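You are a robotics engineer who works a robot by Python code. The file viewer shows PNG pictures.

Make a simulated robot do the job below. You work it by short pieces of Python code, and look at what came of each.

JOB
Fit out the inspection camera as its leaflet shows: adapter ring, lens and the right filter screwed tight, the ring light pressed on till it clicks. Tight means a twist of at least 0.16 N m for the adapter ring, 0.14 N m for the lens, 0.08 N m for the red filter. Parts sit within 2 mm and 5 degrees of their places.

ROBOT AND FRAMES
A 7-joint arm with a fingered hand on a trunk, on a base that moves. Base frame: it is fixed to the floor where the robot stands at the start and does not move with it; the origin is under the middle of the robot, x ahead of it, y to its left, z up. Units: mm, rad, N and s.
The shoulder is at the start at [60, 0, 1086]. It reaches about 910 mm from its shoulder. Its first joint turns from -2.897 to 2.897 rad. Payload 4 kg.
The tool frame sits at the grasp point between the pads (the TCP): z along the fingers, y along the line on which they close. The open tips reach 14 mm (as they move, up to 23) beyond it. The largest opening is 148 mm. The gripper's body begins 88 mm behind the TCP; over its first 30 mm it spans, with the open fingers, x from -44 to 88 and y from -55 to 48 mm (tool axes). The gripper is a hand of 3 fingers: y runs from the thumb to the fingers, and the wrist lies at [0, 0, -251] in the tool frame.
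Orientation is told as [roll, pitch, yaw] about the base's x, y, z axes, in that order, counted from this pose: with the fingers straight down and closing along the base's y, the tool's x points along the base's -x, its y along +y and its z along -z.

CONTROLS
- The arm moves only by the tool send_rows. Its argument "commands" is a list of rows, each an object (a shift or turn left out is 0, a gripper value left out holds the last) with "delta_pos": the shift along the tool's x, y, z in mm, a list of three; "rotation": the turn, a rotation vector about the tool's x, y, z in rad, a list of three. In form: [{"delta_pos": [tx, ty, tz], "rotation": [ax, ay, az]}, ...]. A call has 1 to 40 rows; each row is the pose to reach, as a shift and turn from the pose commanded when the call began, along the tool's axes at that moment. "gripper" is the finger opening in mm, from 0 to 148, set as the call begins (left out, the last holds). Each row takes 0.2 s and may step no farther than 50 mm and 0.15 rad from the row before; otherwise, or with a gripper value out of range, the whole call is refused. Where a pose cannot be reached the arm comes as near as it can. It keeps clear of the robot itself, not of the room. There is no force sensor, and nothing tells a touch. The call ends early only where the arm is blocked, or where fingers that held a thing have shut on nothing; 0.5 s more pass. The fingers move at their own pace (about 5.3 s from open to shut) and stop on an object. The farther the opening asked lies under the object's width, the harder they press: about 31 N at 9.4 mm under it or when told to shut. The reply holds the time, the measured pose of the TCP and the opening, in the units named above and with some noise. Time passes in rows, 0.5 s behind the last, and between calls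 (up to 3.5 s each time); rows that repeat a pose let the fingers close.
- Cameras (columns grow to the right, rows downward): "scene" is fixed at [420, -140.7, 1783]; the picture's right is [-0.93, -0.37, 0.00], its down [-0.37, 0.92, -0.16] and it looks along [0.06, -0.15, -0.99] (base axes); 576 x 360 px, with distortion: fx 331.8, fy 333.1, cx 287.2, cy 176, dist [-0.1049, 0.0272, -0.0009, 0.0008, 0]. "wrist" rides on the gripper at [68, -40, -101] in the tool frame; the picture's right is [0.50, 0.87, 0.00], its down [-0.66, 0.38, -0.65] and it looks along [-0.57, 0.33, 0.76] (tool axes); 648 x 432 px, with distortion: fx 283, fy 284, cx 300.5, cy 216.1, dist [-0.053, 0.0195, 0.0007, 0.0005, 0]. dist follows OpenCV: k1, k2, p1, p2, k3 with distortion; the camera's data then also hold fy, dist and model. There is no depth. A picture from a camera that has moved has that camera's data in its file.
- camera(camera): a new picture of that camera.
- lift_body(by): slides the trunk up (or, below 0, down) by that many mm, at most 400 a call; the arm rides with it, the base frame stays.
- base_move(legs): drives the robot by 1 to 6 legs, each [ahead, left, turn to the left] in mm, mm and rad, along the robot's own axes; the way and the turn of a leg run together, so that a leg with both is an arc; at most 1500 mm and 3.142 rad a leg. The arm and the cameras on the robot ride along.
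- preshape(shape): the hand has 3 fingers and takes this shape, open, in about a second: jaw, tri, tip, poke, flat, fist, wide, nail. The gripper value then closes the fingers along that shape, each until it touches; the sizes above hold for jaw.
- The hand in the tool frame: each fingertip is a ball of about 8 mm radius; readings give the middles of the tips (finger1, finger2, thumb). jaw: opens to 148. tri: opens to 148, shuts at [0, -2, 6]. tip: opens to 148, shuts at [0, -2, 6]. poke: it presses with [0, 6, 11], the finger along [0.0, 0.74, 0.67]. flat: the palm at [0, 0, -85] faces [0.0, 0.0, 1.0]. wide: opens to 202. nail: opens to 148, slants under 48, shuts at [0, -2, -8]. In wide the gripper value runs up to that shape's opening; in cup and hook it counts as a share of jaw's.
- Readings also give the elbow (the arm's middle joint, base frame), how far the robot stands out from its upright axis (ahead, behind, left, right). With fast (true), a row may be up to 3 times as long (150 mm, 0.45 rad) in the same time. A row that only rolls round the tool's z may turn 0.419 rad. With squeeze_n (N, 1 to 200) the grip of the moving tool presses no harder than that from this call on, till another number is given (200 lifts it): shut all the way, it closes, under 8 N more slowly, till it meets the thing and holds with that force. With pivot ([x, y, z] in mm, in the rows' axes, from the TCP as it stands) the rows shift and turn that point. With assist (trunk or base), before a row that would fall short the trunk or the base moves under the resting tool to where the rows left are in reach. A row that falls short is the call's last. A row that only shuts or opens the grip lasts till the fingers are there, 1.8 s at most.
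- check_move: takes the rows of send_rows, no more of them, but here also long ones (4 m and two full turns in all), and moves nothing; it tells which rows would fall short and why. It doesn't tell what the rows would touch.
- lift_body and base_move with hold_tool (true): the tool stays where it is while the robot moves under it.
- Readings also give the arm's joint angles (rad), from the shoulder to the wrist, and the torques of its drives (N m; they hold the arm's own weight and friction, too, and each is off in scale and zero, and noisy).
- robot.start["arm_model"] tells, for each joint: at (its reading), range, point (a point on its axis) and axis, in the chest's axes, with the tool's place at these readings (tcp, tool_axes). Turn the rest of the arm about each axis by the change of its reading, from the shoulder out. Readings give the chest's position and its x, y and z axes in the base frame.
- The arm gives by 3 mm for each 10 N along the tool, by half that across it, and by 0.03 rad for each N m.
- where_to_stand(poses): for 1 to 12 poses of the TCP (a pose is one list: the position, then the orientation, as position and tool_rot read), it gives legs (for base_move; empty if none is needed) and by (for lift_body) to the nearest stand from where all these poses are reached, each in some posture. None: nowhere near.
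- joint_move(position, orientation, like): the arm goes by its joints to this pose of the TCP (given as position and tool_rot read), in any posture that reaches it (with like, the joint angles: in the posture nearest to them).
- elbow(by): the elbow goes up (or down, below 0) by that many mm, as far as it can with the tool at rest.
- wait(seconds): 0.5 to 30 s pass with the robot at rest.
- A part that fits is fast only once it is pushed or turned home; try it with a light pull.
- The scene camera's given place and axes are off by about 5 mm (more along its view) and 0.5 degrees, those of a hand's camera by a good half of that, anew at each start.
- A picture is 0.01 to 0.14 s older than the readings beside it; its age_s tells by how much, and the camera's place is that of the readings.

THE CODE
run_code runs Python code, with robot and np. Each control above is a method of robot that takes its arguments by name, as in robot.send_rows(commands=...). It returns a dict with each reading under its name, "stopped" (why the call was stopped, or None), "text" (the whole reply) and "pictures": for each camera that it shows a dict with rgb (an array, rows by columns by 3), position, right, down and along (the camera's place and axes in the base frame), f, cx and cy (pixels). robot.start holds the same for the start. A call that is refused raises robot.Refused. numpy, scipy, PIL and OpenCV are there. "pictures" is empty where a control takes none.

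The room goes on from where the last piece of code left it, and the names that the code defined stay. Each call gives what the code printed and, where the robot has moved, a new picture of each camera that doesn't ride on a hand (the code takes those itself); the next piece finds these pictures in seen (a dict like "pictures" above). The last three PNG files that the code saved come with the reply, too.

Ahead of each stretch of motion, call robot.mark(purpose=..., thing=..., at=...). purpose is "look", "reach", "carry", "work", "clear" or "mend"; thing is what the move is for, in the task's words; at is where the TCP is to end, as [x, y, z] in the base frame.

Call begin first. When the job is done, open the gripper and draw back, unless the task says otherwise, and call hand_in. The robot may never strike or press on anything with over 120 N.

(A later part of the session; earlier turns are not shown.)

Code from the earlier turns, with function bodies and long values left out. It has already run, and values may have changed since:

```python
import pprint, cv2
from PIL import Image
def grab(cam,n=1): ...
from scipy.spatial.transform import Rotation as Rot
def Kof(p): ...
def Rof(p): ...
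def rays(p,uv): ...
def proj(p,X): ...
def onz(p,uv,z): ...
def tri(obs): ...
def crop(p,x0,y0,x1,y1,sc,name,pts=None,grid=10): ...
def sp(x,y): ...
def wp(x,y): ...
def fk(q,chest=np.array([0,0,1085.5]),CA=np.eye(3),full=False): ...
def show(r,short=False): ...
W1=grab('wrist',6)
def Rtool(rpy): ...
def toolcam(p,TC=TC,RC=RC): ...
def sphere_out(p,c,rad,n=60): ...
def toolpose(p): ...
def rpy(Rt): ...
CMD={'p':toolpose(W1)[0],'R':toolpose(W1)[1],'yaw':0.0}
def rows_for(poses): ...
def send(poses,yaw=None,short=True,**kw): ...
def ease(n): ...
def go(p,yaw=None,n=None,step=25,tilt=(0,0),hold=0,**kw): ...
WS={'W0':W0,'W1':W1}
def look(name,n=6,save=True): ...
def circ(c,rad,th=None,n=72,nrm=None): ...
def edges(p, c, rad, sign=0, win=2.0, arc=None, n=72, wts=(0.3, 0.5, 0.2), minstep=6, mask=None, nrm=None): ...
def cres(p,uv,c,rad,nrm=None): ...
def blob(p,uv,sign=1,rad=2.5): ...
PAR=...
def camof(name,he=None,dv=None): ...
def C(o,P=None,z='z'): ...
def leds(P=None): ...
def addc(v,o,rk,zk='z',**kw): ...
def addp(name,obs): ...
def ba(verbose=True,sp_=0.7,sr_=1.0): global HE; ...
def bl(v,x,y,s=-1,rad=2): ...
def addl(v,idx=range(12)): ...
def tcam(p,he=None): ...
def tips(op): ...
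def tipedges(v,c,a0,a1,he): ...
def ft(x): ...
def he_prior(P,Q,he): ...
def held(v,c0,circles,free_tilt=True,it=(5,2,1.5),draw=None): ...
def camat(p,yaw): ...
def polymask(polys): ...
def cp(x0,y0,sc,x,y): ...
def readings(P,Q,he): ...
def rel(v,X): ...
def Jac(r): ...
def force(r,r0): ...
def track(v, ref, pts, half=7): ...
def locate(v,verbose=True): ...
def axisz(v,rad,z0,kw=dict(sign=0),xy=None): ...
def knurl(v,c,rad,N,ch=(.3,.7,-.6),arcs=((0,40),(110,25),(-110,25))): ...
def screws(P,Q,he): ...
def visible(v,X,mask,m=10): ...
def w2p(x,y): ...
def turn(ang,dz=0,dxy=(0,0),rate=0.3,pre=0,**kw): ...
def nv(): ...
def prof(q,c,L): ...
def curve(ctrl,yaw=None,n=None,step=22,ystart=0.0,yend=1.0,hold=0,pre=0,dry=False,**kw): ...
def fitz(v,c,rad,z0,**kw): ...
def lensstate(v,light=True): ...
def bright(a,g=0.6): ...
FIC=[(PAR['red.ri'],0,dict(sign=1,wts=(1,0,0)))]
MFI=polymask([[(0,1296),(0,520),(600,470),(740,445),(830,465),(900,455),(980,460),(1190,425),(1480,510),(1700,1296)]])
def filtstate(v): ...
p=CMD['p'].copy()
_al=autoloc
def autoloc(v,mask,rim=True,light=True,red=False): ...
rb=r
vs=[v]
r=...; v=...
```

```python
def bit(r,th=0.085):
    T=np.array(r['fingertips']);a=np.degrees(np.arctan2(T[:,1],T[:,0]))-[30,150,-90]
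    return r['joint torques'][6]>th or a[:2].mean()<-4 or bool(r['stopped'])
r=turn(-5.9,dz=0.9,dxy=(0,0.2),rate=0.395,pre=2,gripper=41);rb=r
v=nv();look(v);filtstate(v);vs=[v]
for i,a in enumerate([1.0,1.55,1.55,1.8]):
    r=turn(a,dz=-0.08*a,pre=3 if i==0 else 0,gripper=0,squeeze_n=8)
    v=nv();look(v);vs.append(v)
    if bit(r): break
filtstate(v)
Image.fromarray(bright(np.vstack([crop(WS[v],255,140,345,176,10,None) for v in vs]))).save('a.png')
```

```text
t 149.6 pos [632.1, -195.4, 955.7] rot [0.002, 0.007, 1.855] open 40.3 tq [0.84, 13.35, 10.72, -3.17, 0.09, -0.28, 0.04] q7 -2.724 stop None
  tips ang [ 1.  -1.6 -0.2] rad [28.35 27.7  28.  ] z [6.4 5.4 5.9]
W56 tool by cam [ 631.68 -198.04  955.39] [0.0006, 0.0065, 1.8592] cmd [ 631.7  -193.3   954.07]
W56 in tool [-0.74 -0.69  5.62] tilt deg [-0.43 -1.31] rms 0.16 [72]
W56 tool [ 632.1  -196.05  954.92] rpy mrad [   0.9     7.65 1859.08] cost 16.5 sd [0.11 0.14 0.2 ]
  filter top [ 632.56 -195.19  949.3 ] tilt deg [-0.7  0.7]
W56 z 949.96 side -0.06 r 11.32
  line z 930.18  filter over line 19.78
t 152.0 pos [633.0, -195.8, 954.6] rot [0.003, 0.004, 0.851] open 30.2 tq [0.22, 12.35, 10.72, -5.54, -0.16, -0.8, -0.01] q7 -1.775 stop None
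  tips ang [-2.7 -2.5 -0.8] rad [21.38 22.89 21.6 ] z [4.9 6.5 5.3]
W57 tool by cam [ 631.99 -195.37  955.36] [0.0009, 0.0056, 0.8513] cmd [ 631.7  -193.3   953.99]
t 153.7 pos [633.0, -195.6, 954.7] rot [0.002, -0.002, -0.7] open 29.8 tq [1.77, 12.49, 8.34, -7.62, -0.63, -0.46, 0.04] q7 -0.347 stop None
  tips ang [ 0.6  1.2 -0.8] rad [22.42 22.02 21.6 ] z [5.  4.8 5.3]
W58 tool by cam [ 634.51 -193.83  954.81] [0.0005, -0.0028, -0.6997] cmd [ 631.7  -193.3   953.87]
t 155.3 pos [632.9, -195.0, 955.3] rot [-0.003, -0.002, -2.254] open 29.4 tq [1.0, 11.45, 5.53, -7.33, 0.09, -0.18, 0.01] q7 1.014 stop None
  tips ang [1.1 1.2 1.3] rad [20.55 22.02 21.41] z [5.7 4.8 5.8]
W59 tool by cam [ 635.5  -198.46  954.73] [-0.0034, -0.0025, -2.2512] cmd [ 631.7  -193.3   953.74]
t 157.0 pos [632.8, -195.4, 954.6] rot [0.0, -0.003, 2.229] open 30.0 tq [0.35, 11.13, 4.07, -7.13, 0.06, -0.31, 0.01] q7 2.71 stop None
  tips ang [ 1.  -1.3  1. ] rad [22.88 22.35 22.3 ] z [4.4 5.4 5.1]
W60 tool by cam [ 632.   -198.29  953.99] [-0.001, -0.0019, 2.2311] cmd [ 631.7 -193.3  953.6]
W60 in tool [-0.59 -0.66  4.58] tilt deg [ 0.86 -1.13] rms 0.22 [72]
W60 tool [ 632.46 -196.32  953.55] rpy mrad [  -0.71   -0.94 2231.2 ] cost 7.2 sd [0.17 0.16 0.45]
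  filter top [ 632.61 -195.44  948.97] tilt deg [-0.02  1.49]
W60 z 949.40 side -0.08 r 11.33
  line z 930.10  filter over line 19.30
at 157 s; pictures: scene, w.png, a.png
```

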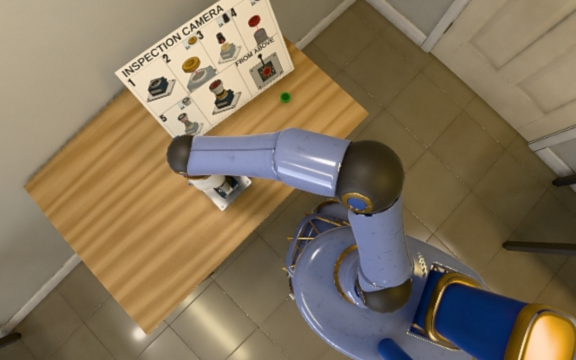

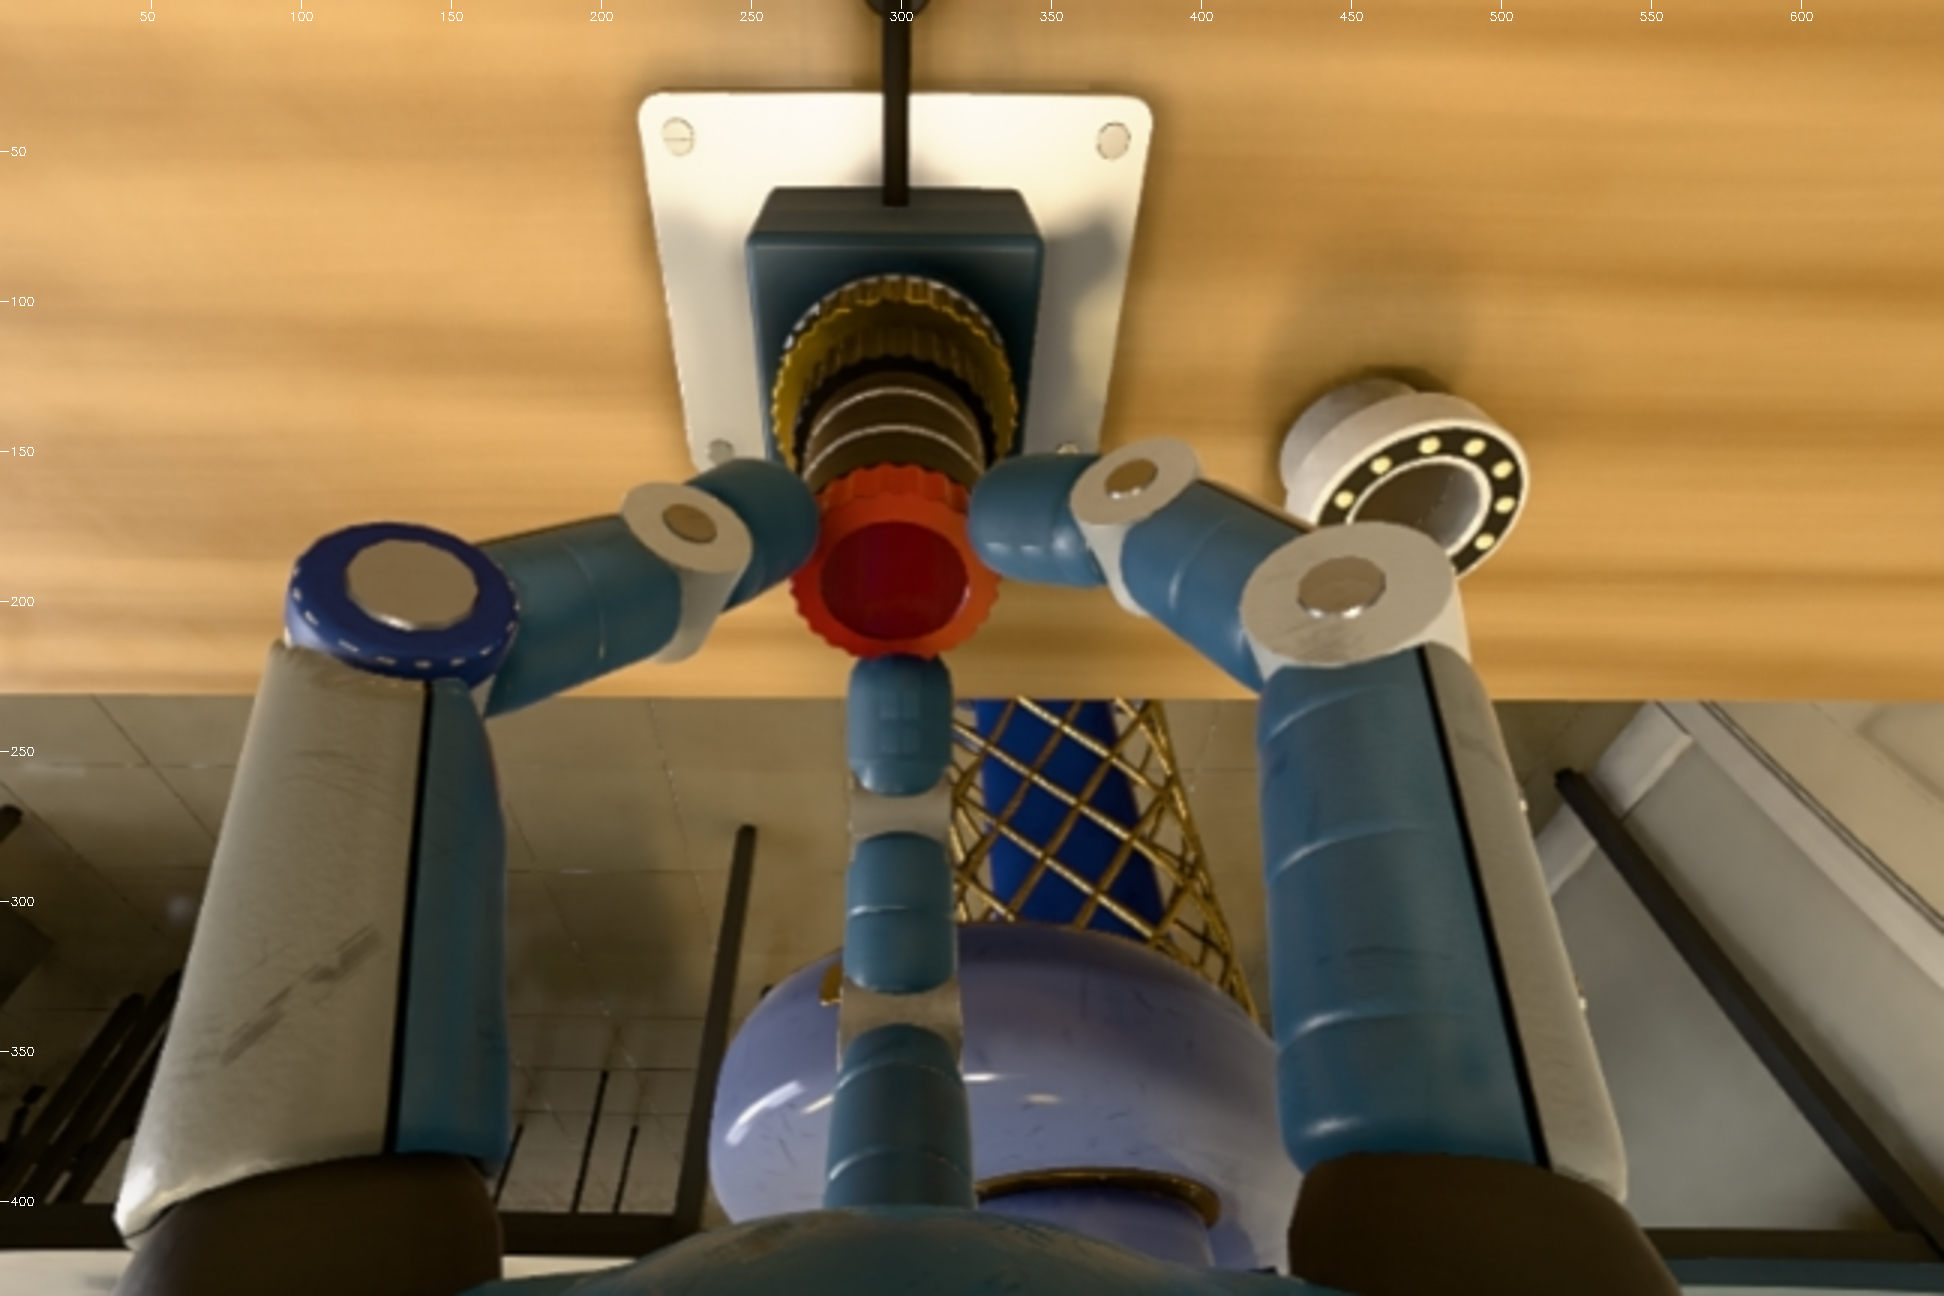

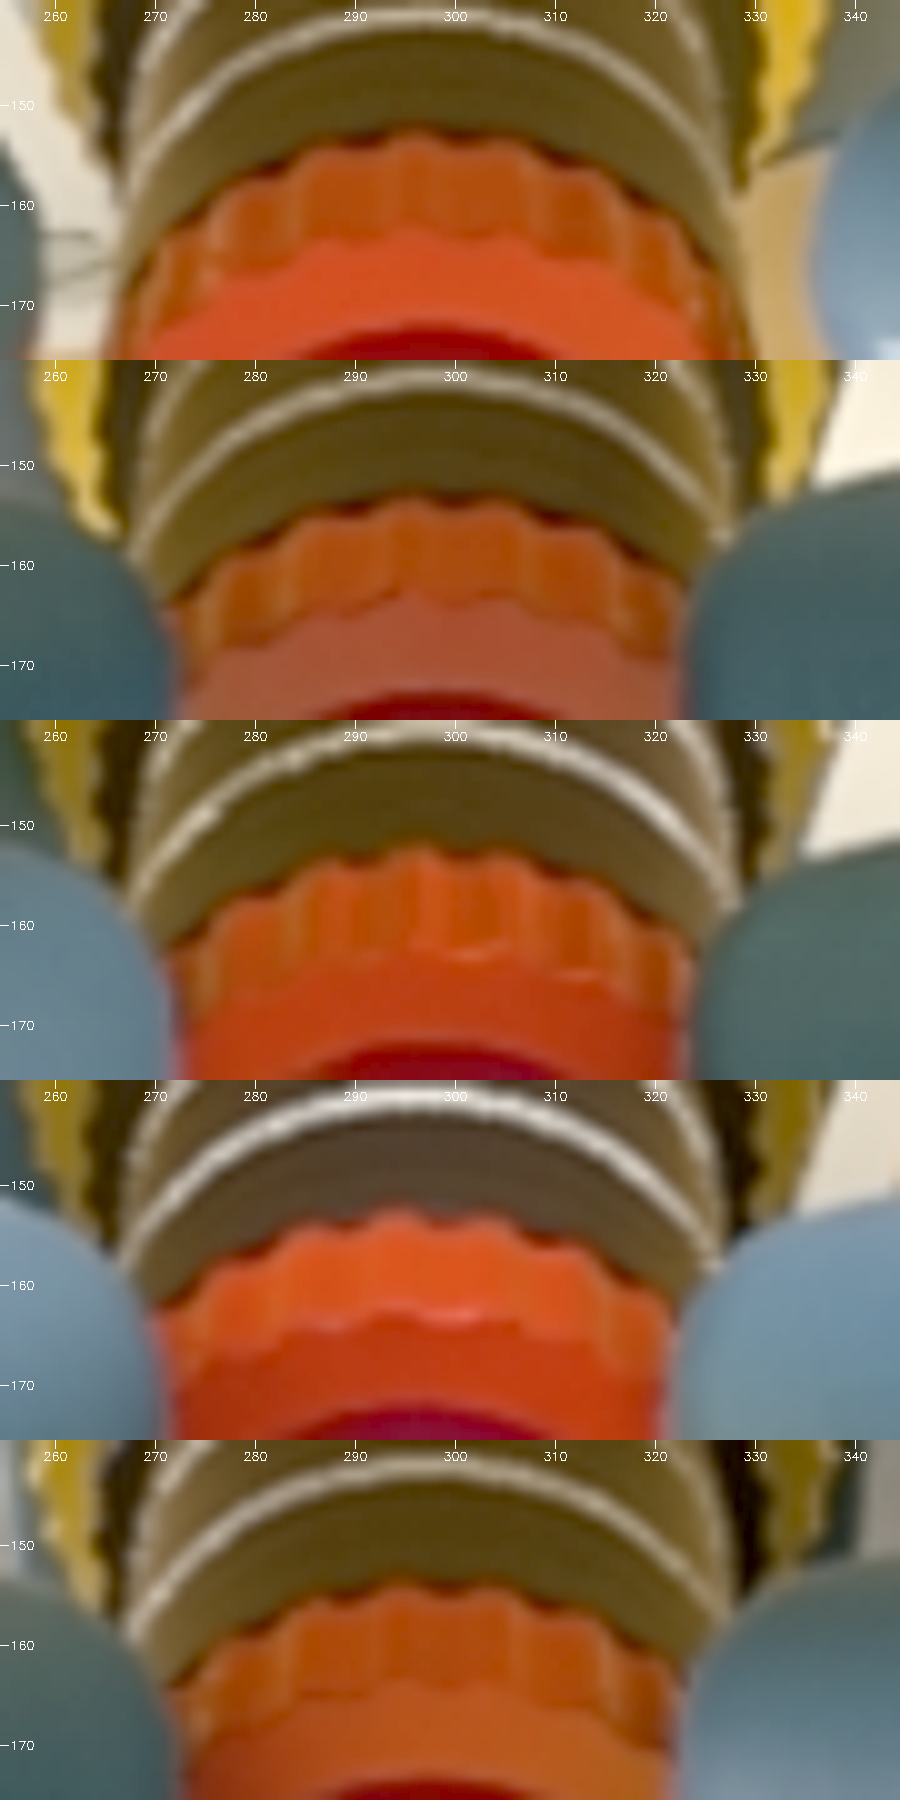

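```python
r=turn(-5.9,dz=-0.4,dxy=(0.1,0.2),rate=0.395,pre=2,gripper=41);rb=r
v=nv();look(v);filtstate(v);vs=[v]
for i,a in enumerate([1.35,1.0,1.05,1.1,1.4]):
    r=turn(a,dz=-0.08*a,pre=3 if i==0 else 0,gripper=0,squeeze_n=8)
    v=nv();look(v);vs.append(v)
    if bit(r): break
filtstate(v)
Image.fromarray(bright(np.vstack([crop(WS[v],255,140,345,176,10,None) for v in vs]))).save('a.png')
```

```text
t 161.7 pos [634.1, -195.1, 952.7] rot [0.002, -0.001, 1.857] open 40.9 tq [1.11, 13.36, 11.35, -3.58, 0.06, -0.28, 0.03] q7 -2.723 stop None
  tips ang [ 0.9  0.5 -0.8] rad [27.85 28.84 28.9 ] z [6.1 5.3 5.9]
W61 tool by cam [ 633.23 -196.83  951.84] [0.0013, -0.0013, 1.8563] cmd [ 631.8 -193.1  953.2]
W61 in tool [ 0.11 -0.26  3.19] tilt deg [ 0.15 -1.3 ] rms 0.13 [72]
W61 tool [ 632.4  -195.4   952.41] rpy mrad [   2.22    0.25 1859.73] cost 21.6 sd [0.11 0.15 0.23]
  filter top [ 632.68 -195.43  949.22] tilt deg [-0.35  1.23]
W61 z 949.53 side -0.14 r 11.36
  line z 930.15  filter over line 19.38
t 164.6 pos [634.5, -195.5, 952.9] rot [0.0, 0.002, 0.502] open 28.5 tq [-0.05, 12.99, 11.08, -5.38, 0.25, -0.44, 0.12] q7 -1.435 stop None
  tips ang [-5.3 -3.8  1.1] rad [23.45 21.05 21.3 ] z [6.  5.6 5.6]
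W62 tool by cam [ 633.21 -194.75  953.33] [-0.0002, 0.0009, 0.5033] cmd [ 631.8  -193.1   953.09]
W62 in tool [ 1.89 -0.49  1.81] tilt deg [-0.15  1.21] rms 0.21 [72]
W62 tool [ 633.48 -195.04  952.91] rpy mrad [ -0.21   0.09 504.6 ] cost 4.4 sd [0.15 0.17 0.41]
  filter top [ 632.06 -196.38  951.09] tilt deg [-1.13 -0.46]
W62 z 949.42 side -0.29 r 11.44
  line z 930.15  filter over line 19.27
at 165 s; pictures: scene, w.png, a.png
```

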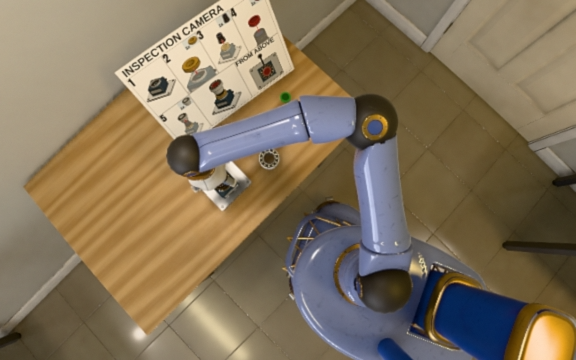

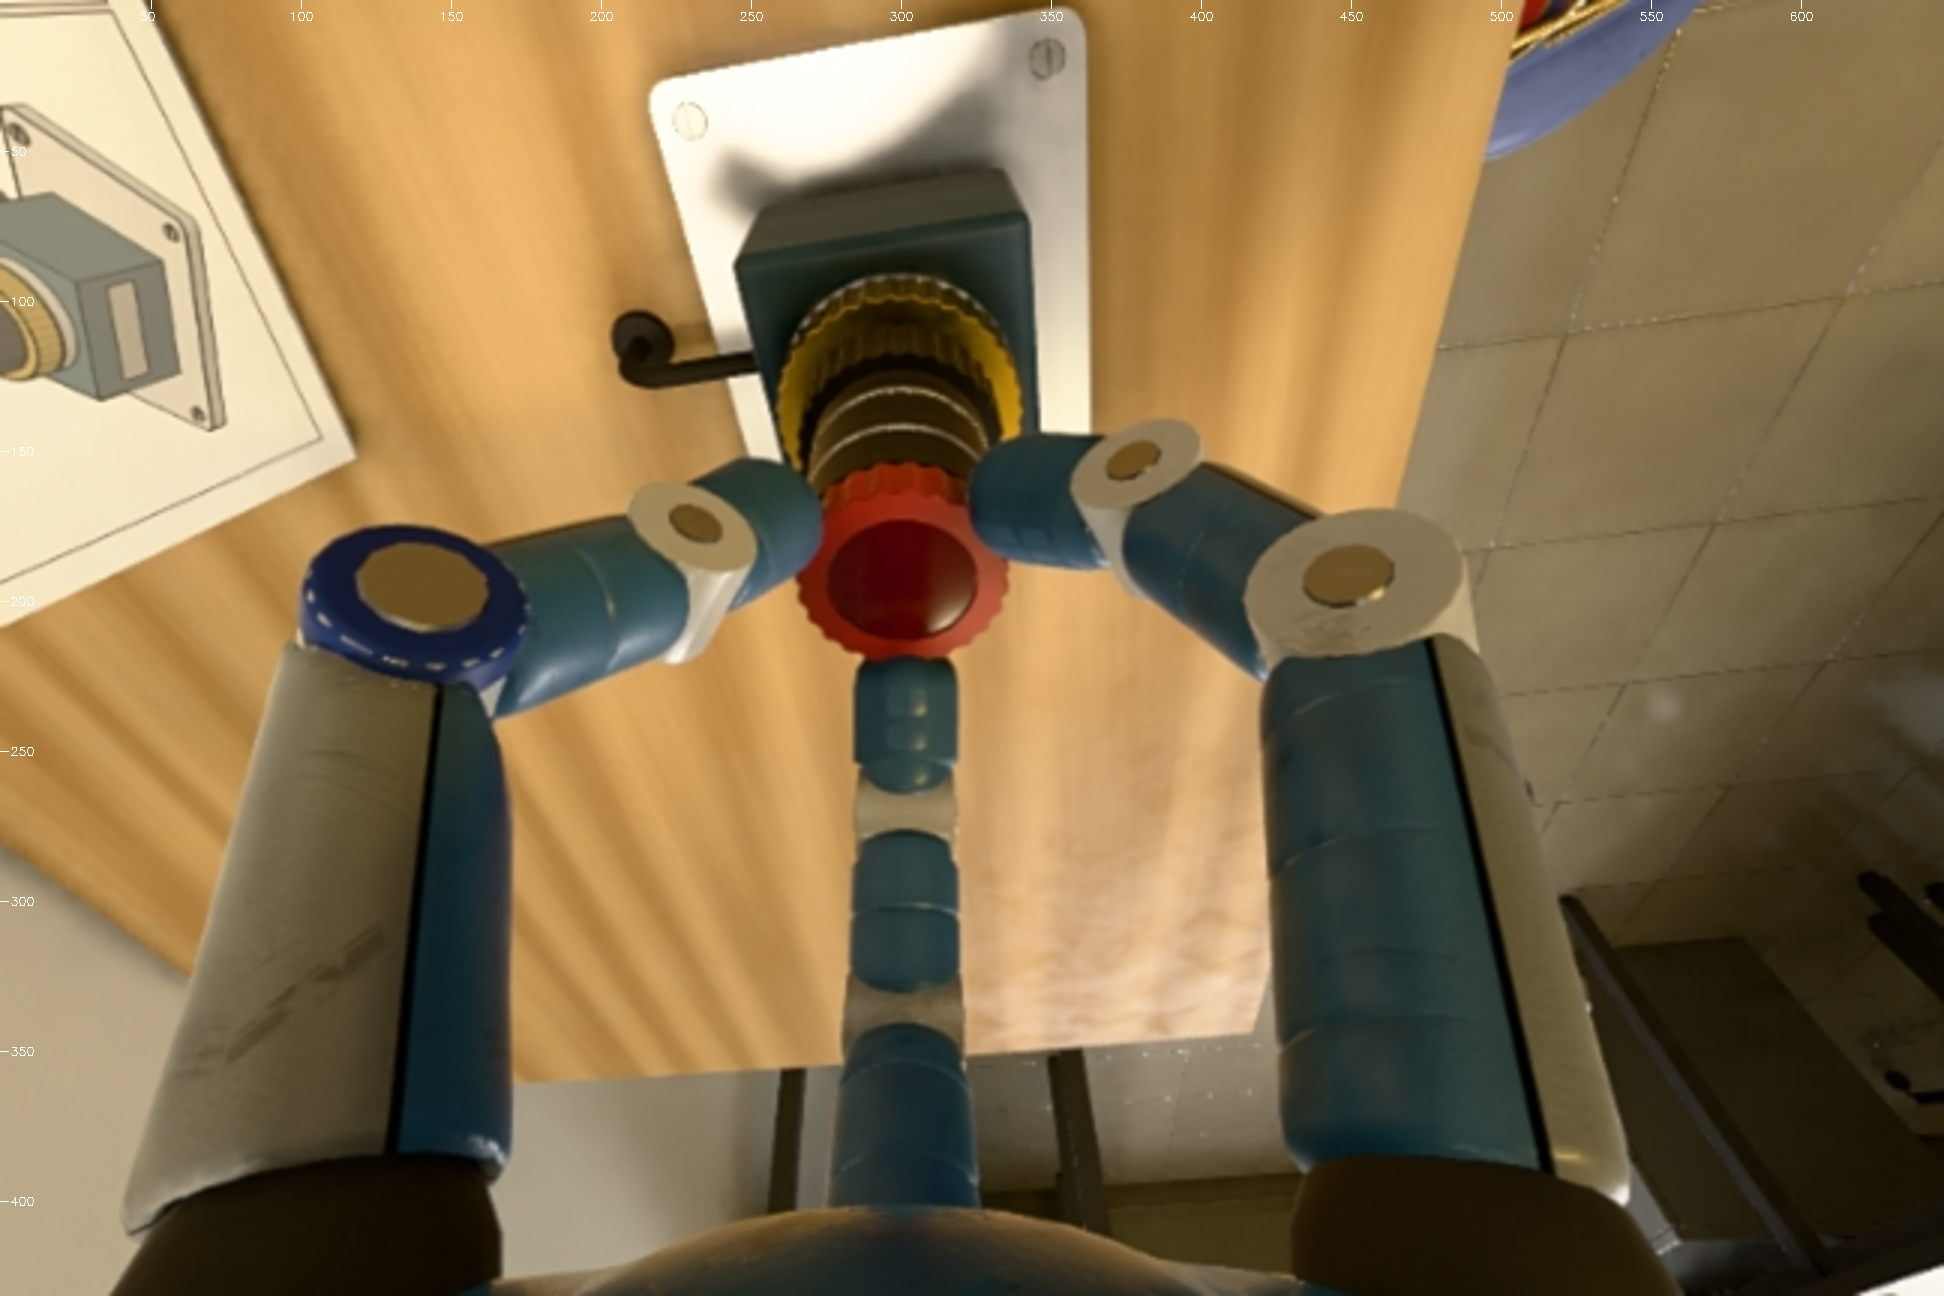

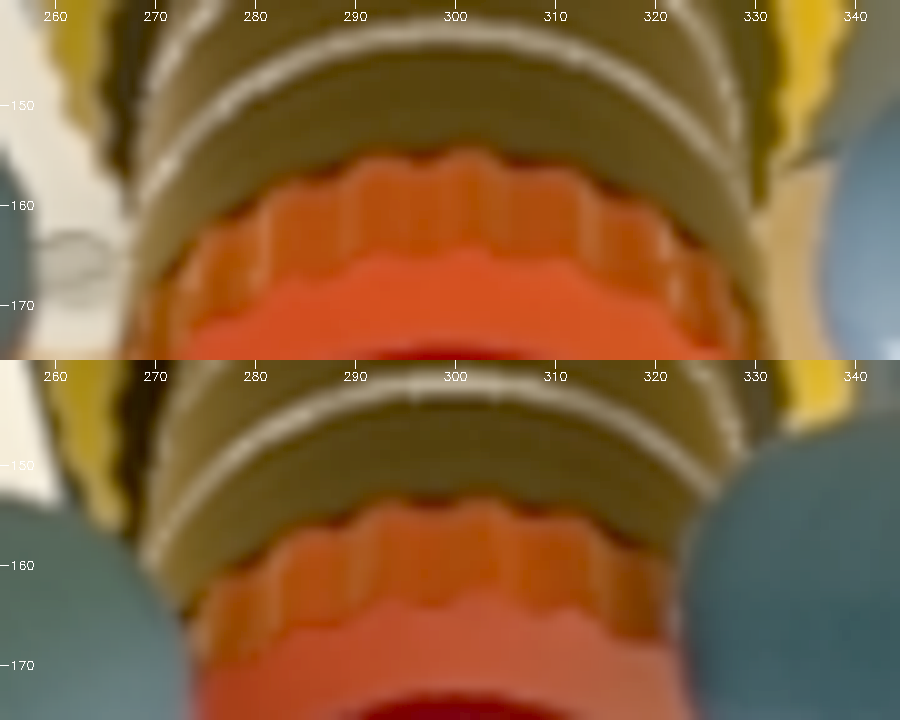

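```python
r=turn(0.08,gripper=0,squeeze_n=9)
v=nv();look(v);vs.append(v);filtstate(v)
Image.fromarray(bright(np.vstack([crop(WS[v],255,140,345,176,10,None) for v in vs]))).save('a.png')
ims=[]
for w in ['W7','W28']:
    q=camof(w);ims.append(bright(crop(q,468,35,648,185,5,None,prof(q,C('li'),[(16.8,PAR['li.z']),(16.8,PAR['li.z']-16),(28.5,PAR['li.z']),(28.5,PAR['li.z']-16),(21,822)])),.8))
Image.fromarray(np.hstack(ims)).save('b.png')
```

```text
t 165.3 pos [633.9, -195.7, 952.6] rot [0.001, 0.002, 0.426] open 28.8 tq [-0.72, 13.34, 11.46, -4.6, 0.48, -0.58, 0.2] q7 -1.363 stop None
  tips ang [-1.4 -0.1  1.1] rad [23.   21.15 21.3 ] z [5.  6.2 5.6]
W63 tool by cam [ 632.72 -194.79  954.04] [-0.0, 0.0008, 0.4261] cmd [ 631.8  -193.1   953.09]
W63 in tool [ 1.23 -0.27  2.02] tilt deg [-0.23  0.49] rms 0.21 [72]
W63 tool [ 633.09 -195.26  953.14] rpy mrad [ -0.43   1.1  429.11] cost 17.9 sd [0.15 0.18 0.49]
  filter top [ 632.08 -196.02  951.11] tilt deg [-0.59 -0.05]
W63 z 949.84 side -0.38 r 11.43
  line z 930.46  filter over line 19.38
at 165 s; pictures: scene, w.png, a.png, b.png
```

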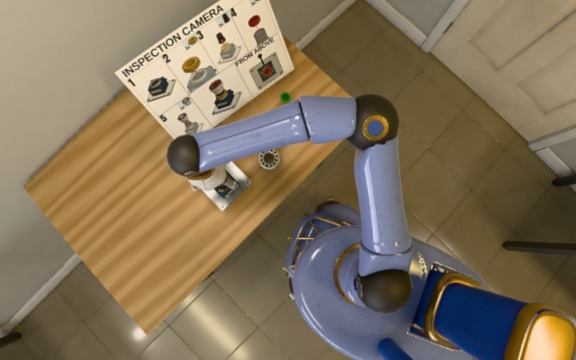

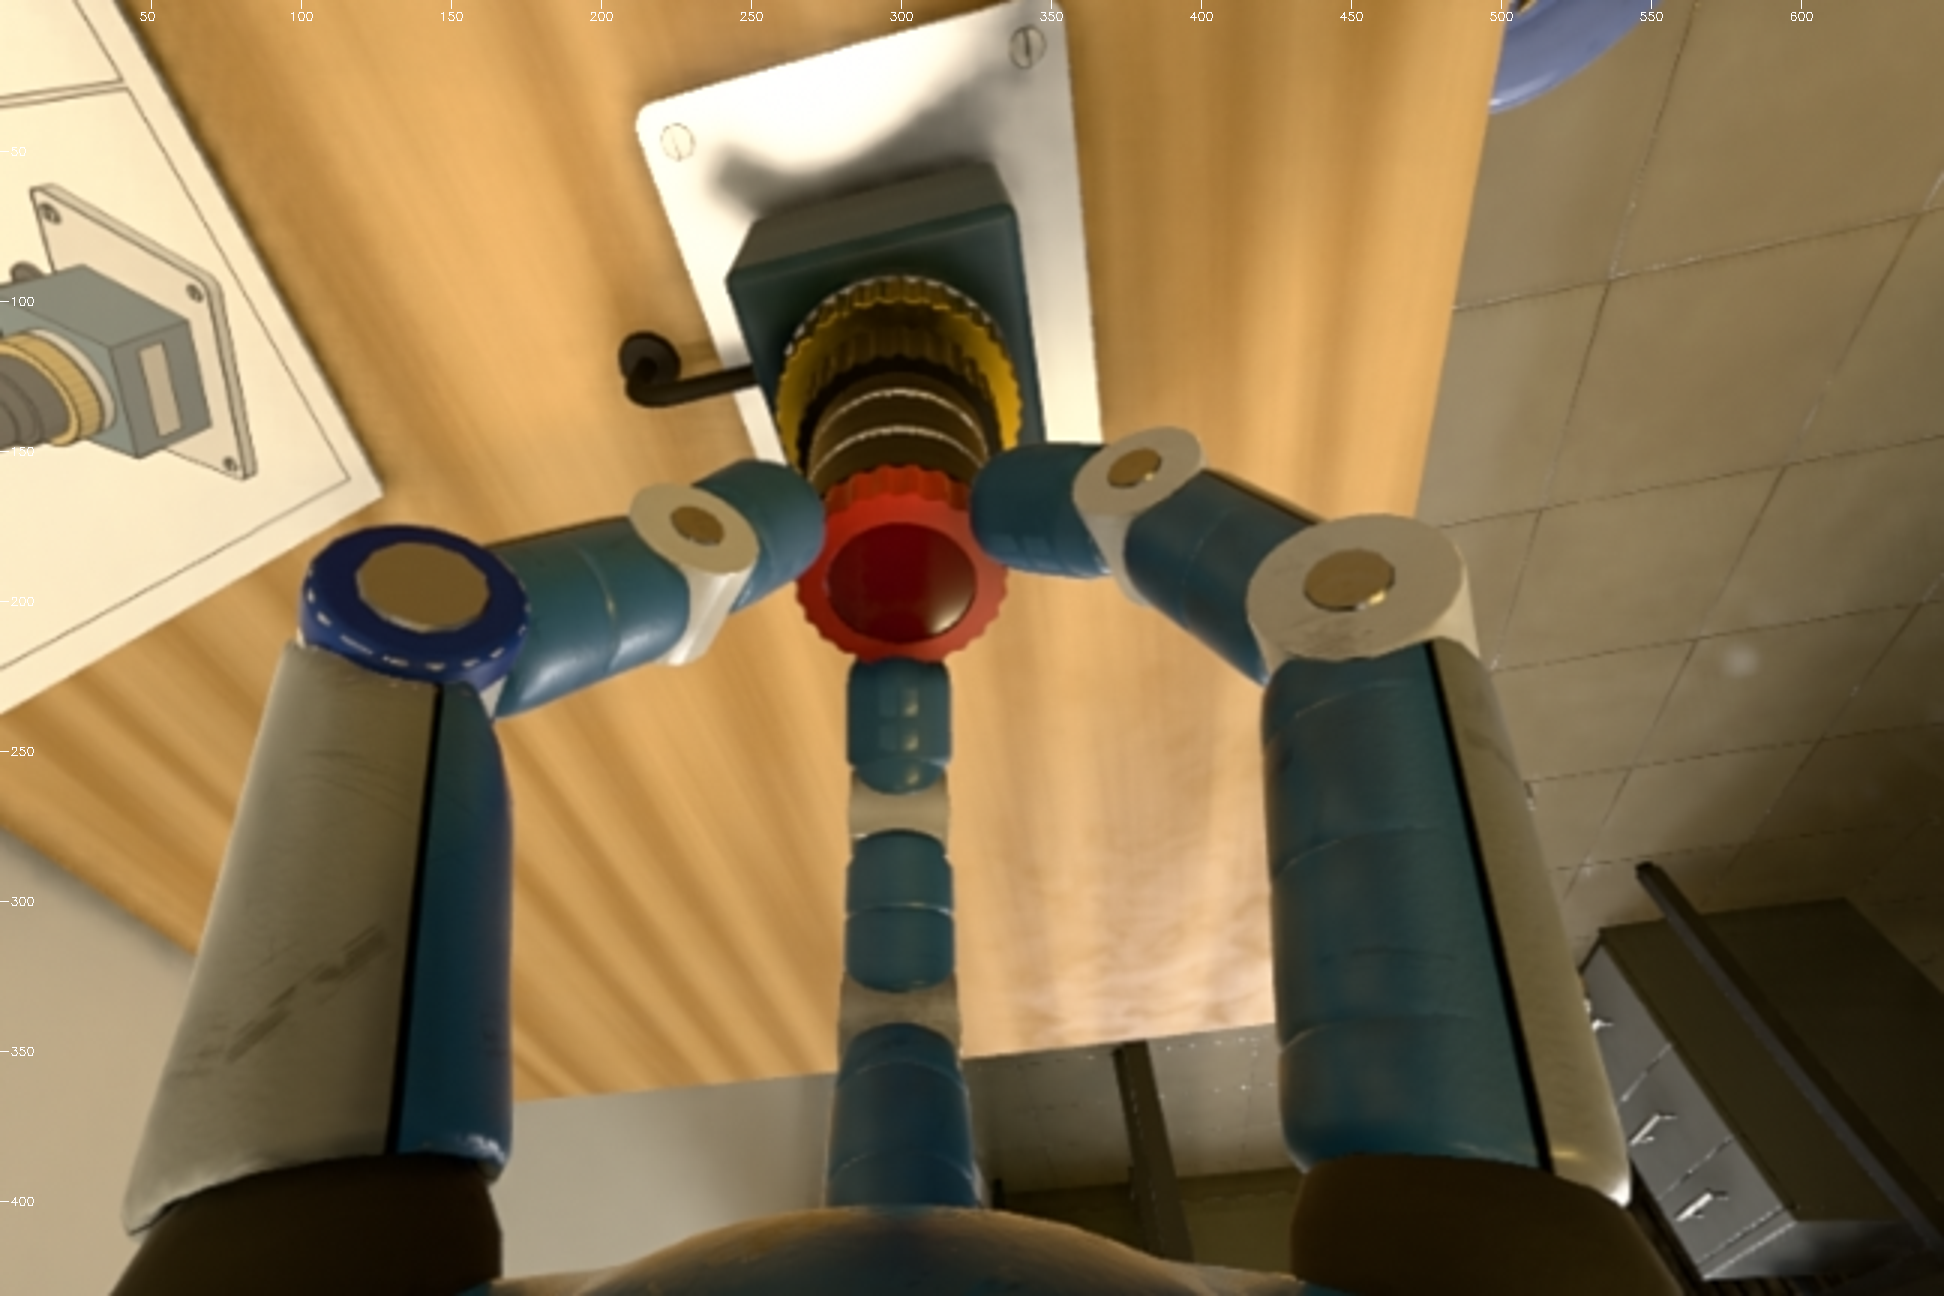

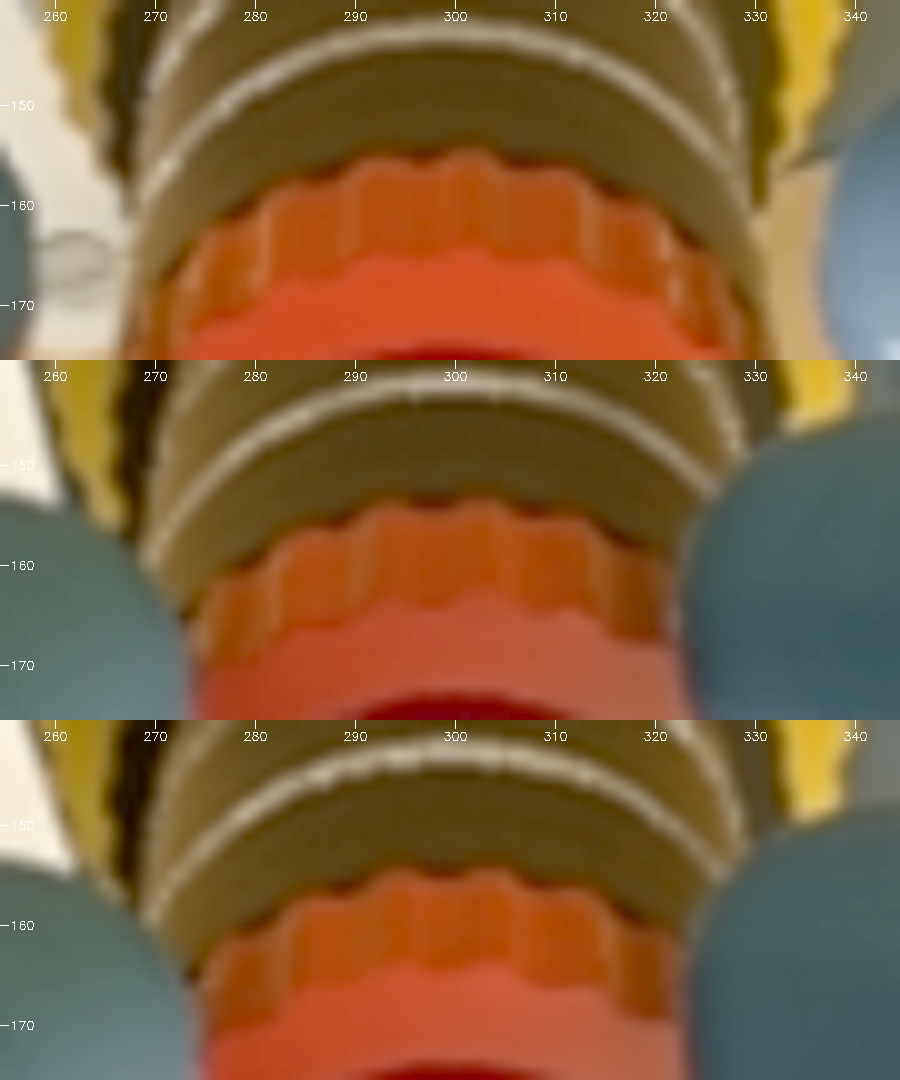

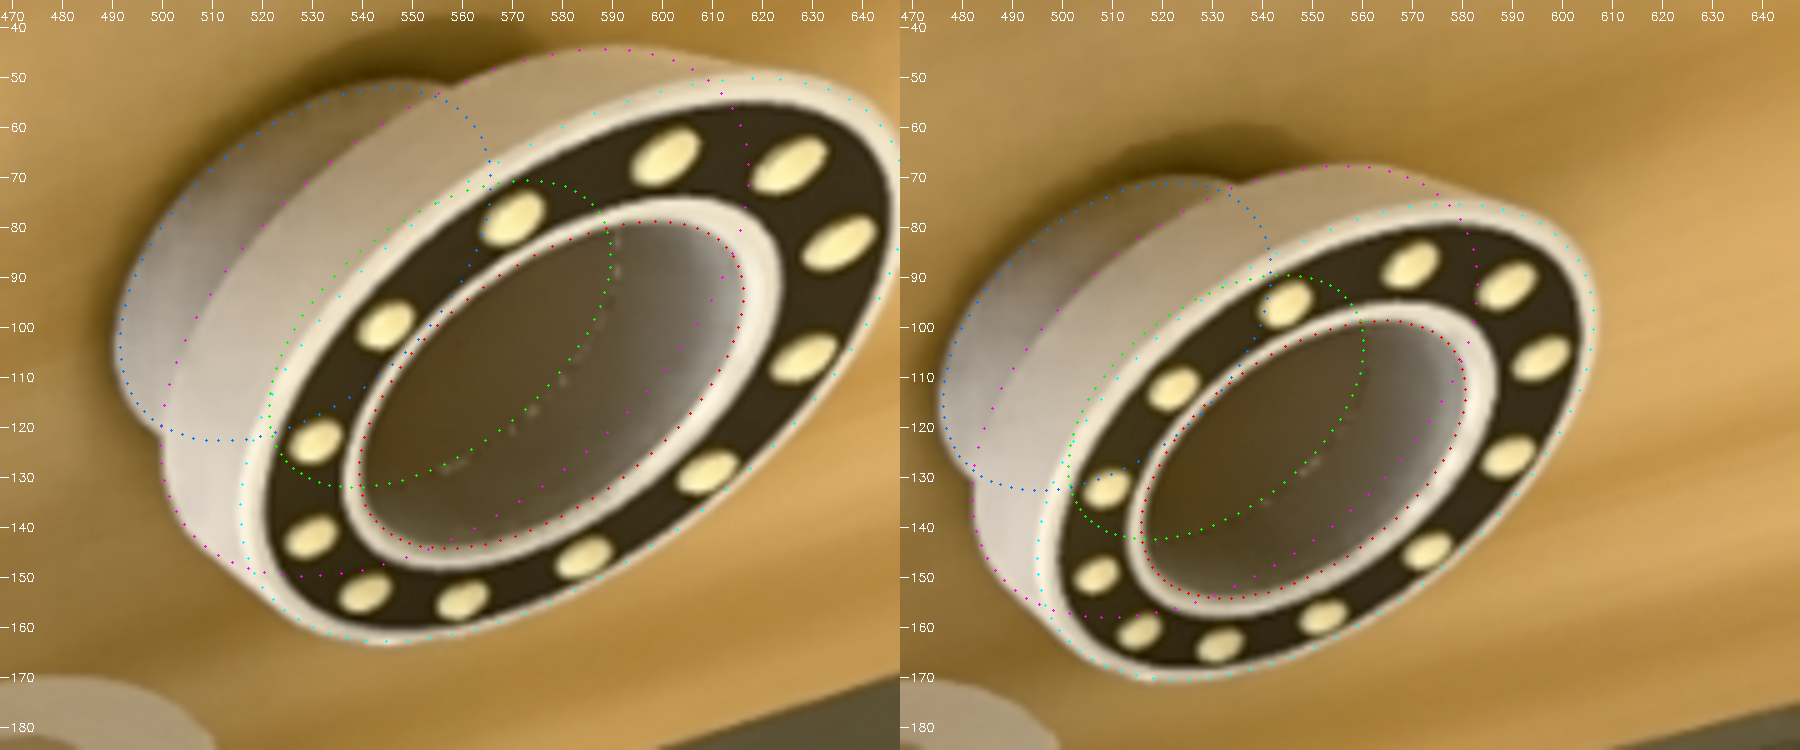

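```python
PAR['mo.rb']=16.5
for key,z0,sg in [('za',929.4,-1),('zb',931,1),('zc',915.2,-1),('zd',916.9,1)]:
    zs=[fitz(w,C('mo'),16.5,z0,sign=sg,arc=(0,60),minstep=5) for w in ['W45','W49','W50','W53','W56','W61']];print(key,np.array(zs));PAR['mo.'+key]=np.mean(zs)
robot.mark(purpose='clear',thing='red filter',at=[632,-195,972])
r=curve([[631.8,-193.3,972]],n=2,pre=2,gripper=74)
robot.mark(purpose='reach',thing='ring light',at=[541,-308.3,860])
r=curve([[612,-218,990],[540.2,-306.3,995],[540.2,-306.3,940],[540.2,-306.3,881]],step=23)
v=nv();look(v)
addc(v,'li','ri',sign=1,win=6,minstep=20);locate(v,False);addc(v,'li','ri',sign=1,win=1.5,minstep=20);addl(v);locate(v);print(rel(v,C('li')))
q=camof(v);crop(q,220,90,380,250,8,'a.png',prof(q,C('li'),[(PAR['li.ri'],PAR['li.z']),(28.7,PAR['li.z']),(28.7,PAR['li.z']-16),(21.3,822)]))
# the leaflet's view from above, squared up by its four screws
src=np.float32([wp(510,779),wp(401,696),wp(480,609),wp(576,696)]);dst=np.float32([[700-8*51*0+-408+0,500-328],[700+408,500-328],[700+408,500+328],[700-408,500+328]])
Image.fromarray(cv2.warpPerspective(W1['rgb'],cv2.getPerspectiveTransform(src,dst),(1400,1000),flags=cv2.INTER_CUBIC)).save('b.png')
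```

```text
za [928.85 928.85 929.12 929.09 929.06 929.02]
zb [931.44 931.27 931.38 931.32 931.33 931.3 ]
zc [914.7  914.86 914.88 915.03 914.92 914.97]
zd [917.73 917.64 917.58 917.61 917.58 917.44]
t 167.7 pos [633.6, -193.9, 972.3] rot [-0.001, 0.002, 0.419] open 73.5 tq [-0.1, 12.34, 9.74, -5.19, 0.1, -0.06, -0.05] q7 -1.374 stop None
t 170.2 pos [542.0, -308.5, 881.9] rot [-0.001, 0.002, 0.421] open 73.6 tq [0.29, 11.93, 9.76, -3.2, 0.05, -0.22, 0.02] q7 -1.529 stop None
W64 tool by cam [ 541.24 -308.59  880.76] [0.0004, 0.0009, 0.4208] cmd [ 540.2 -306.3  881. ]
W64 tool [ 542.11 -308.38  880.15] rpy mrad [ -0.66  -0.04 422.12] cost 48.0 sd [0.08 0.09 0.18]
[ 0.96  0.49 17.98]
at 170 s; pictures: scene, w.png, a.png, b.png
```

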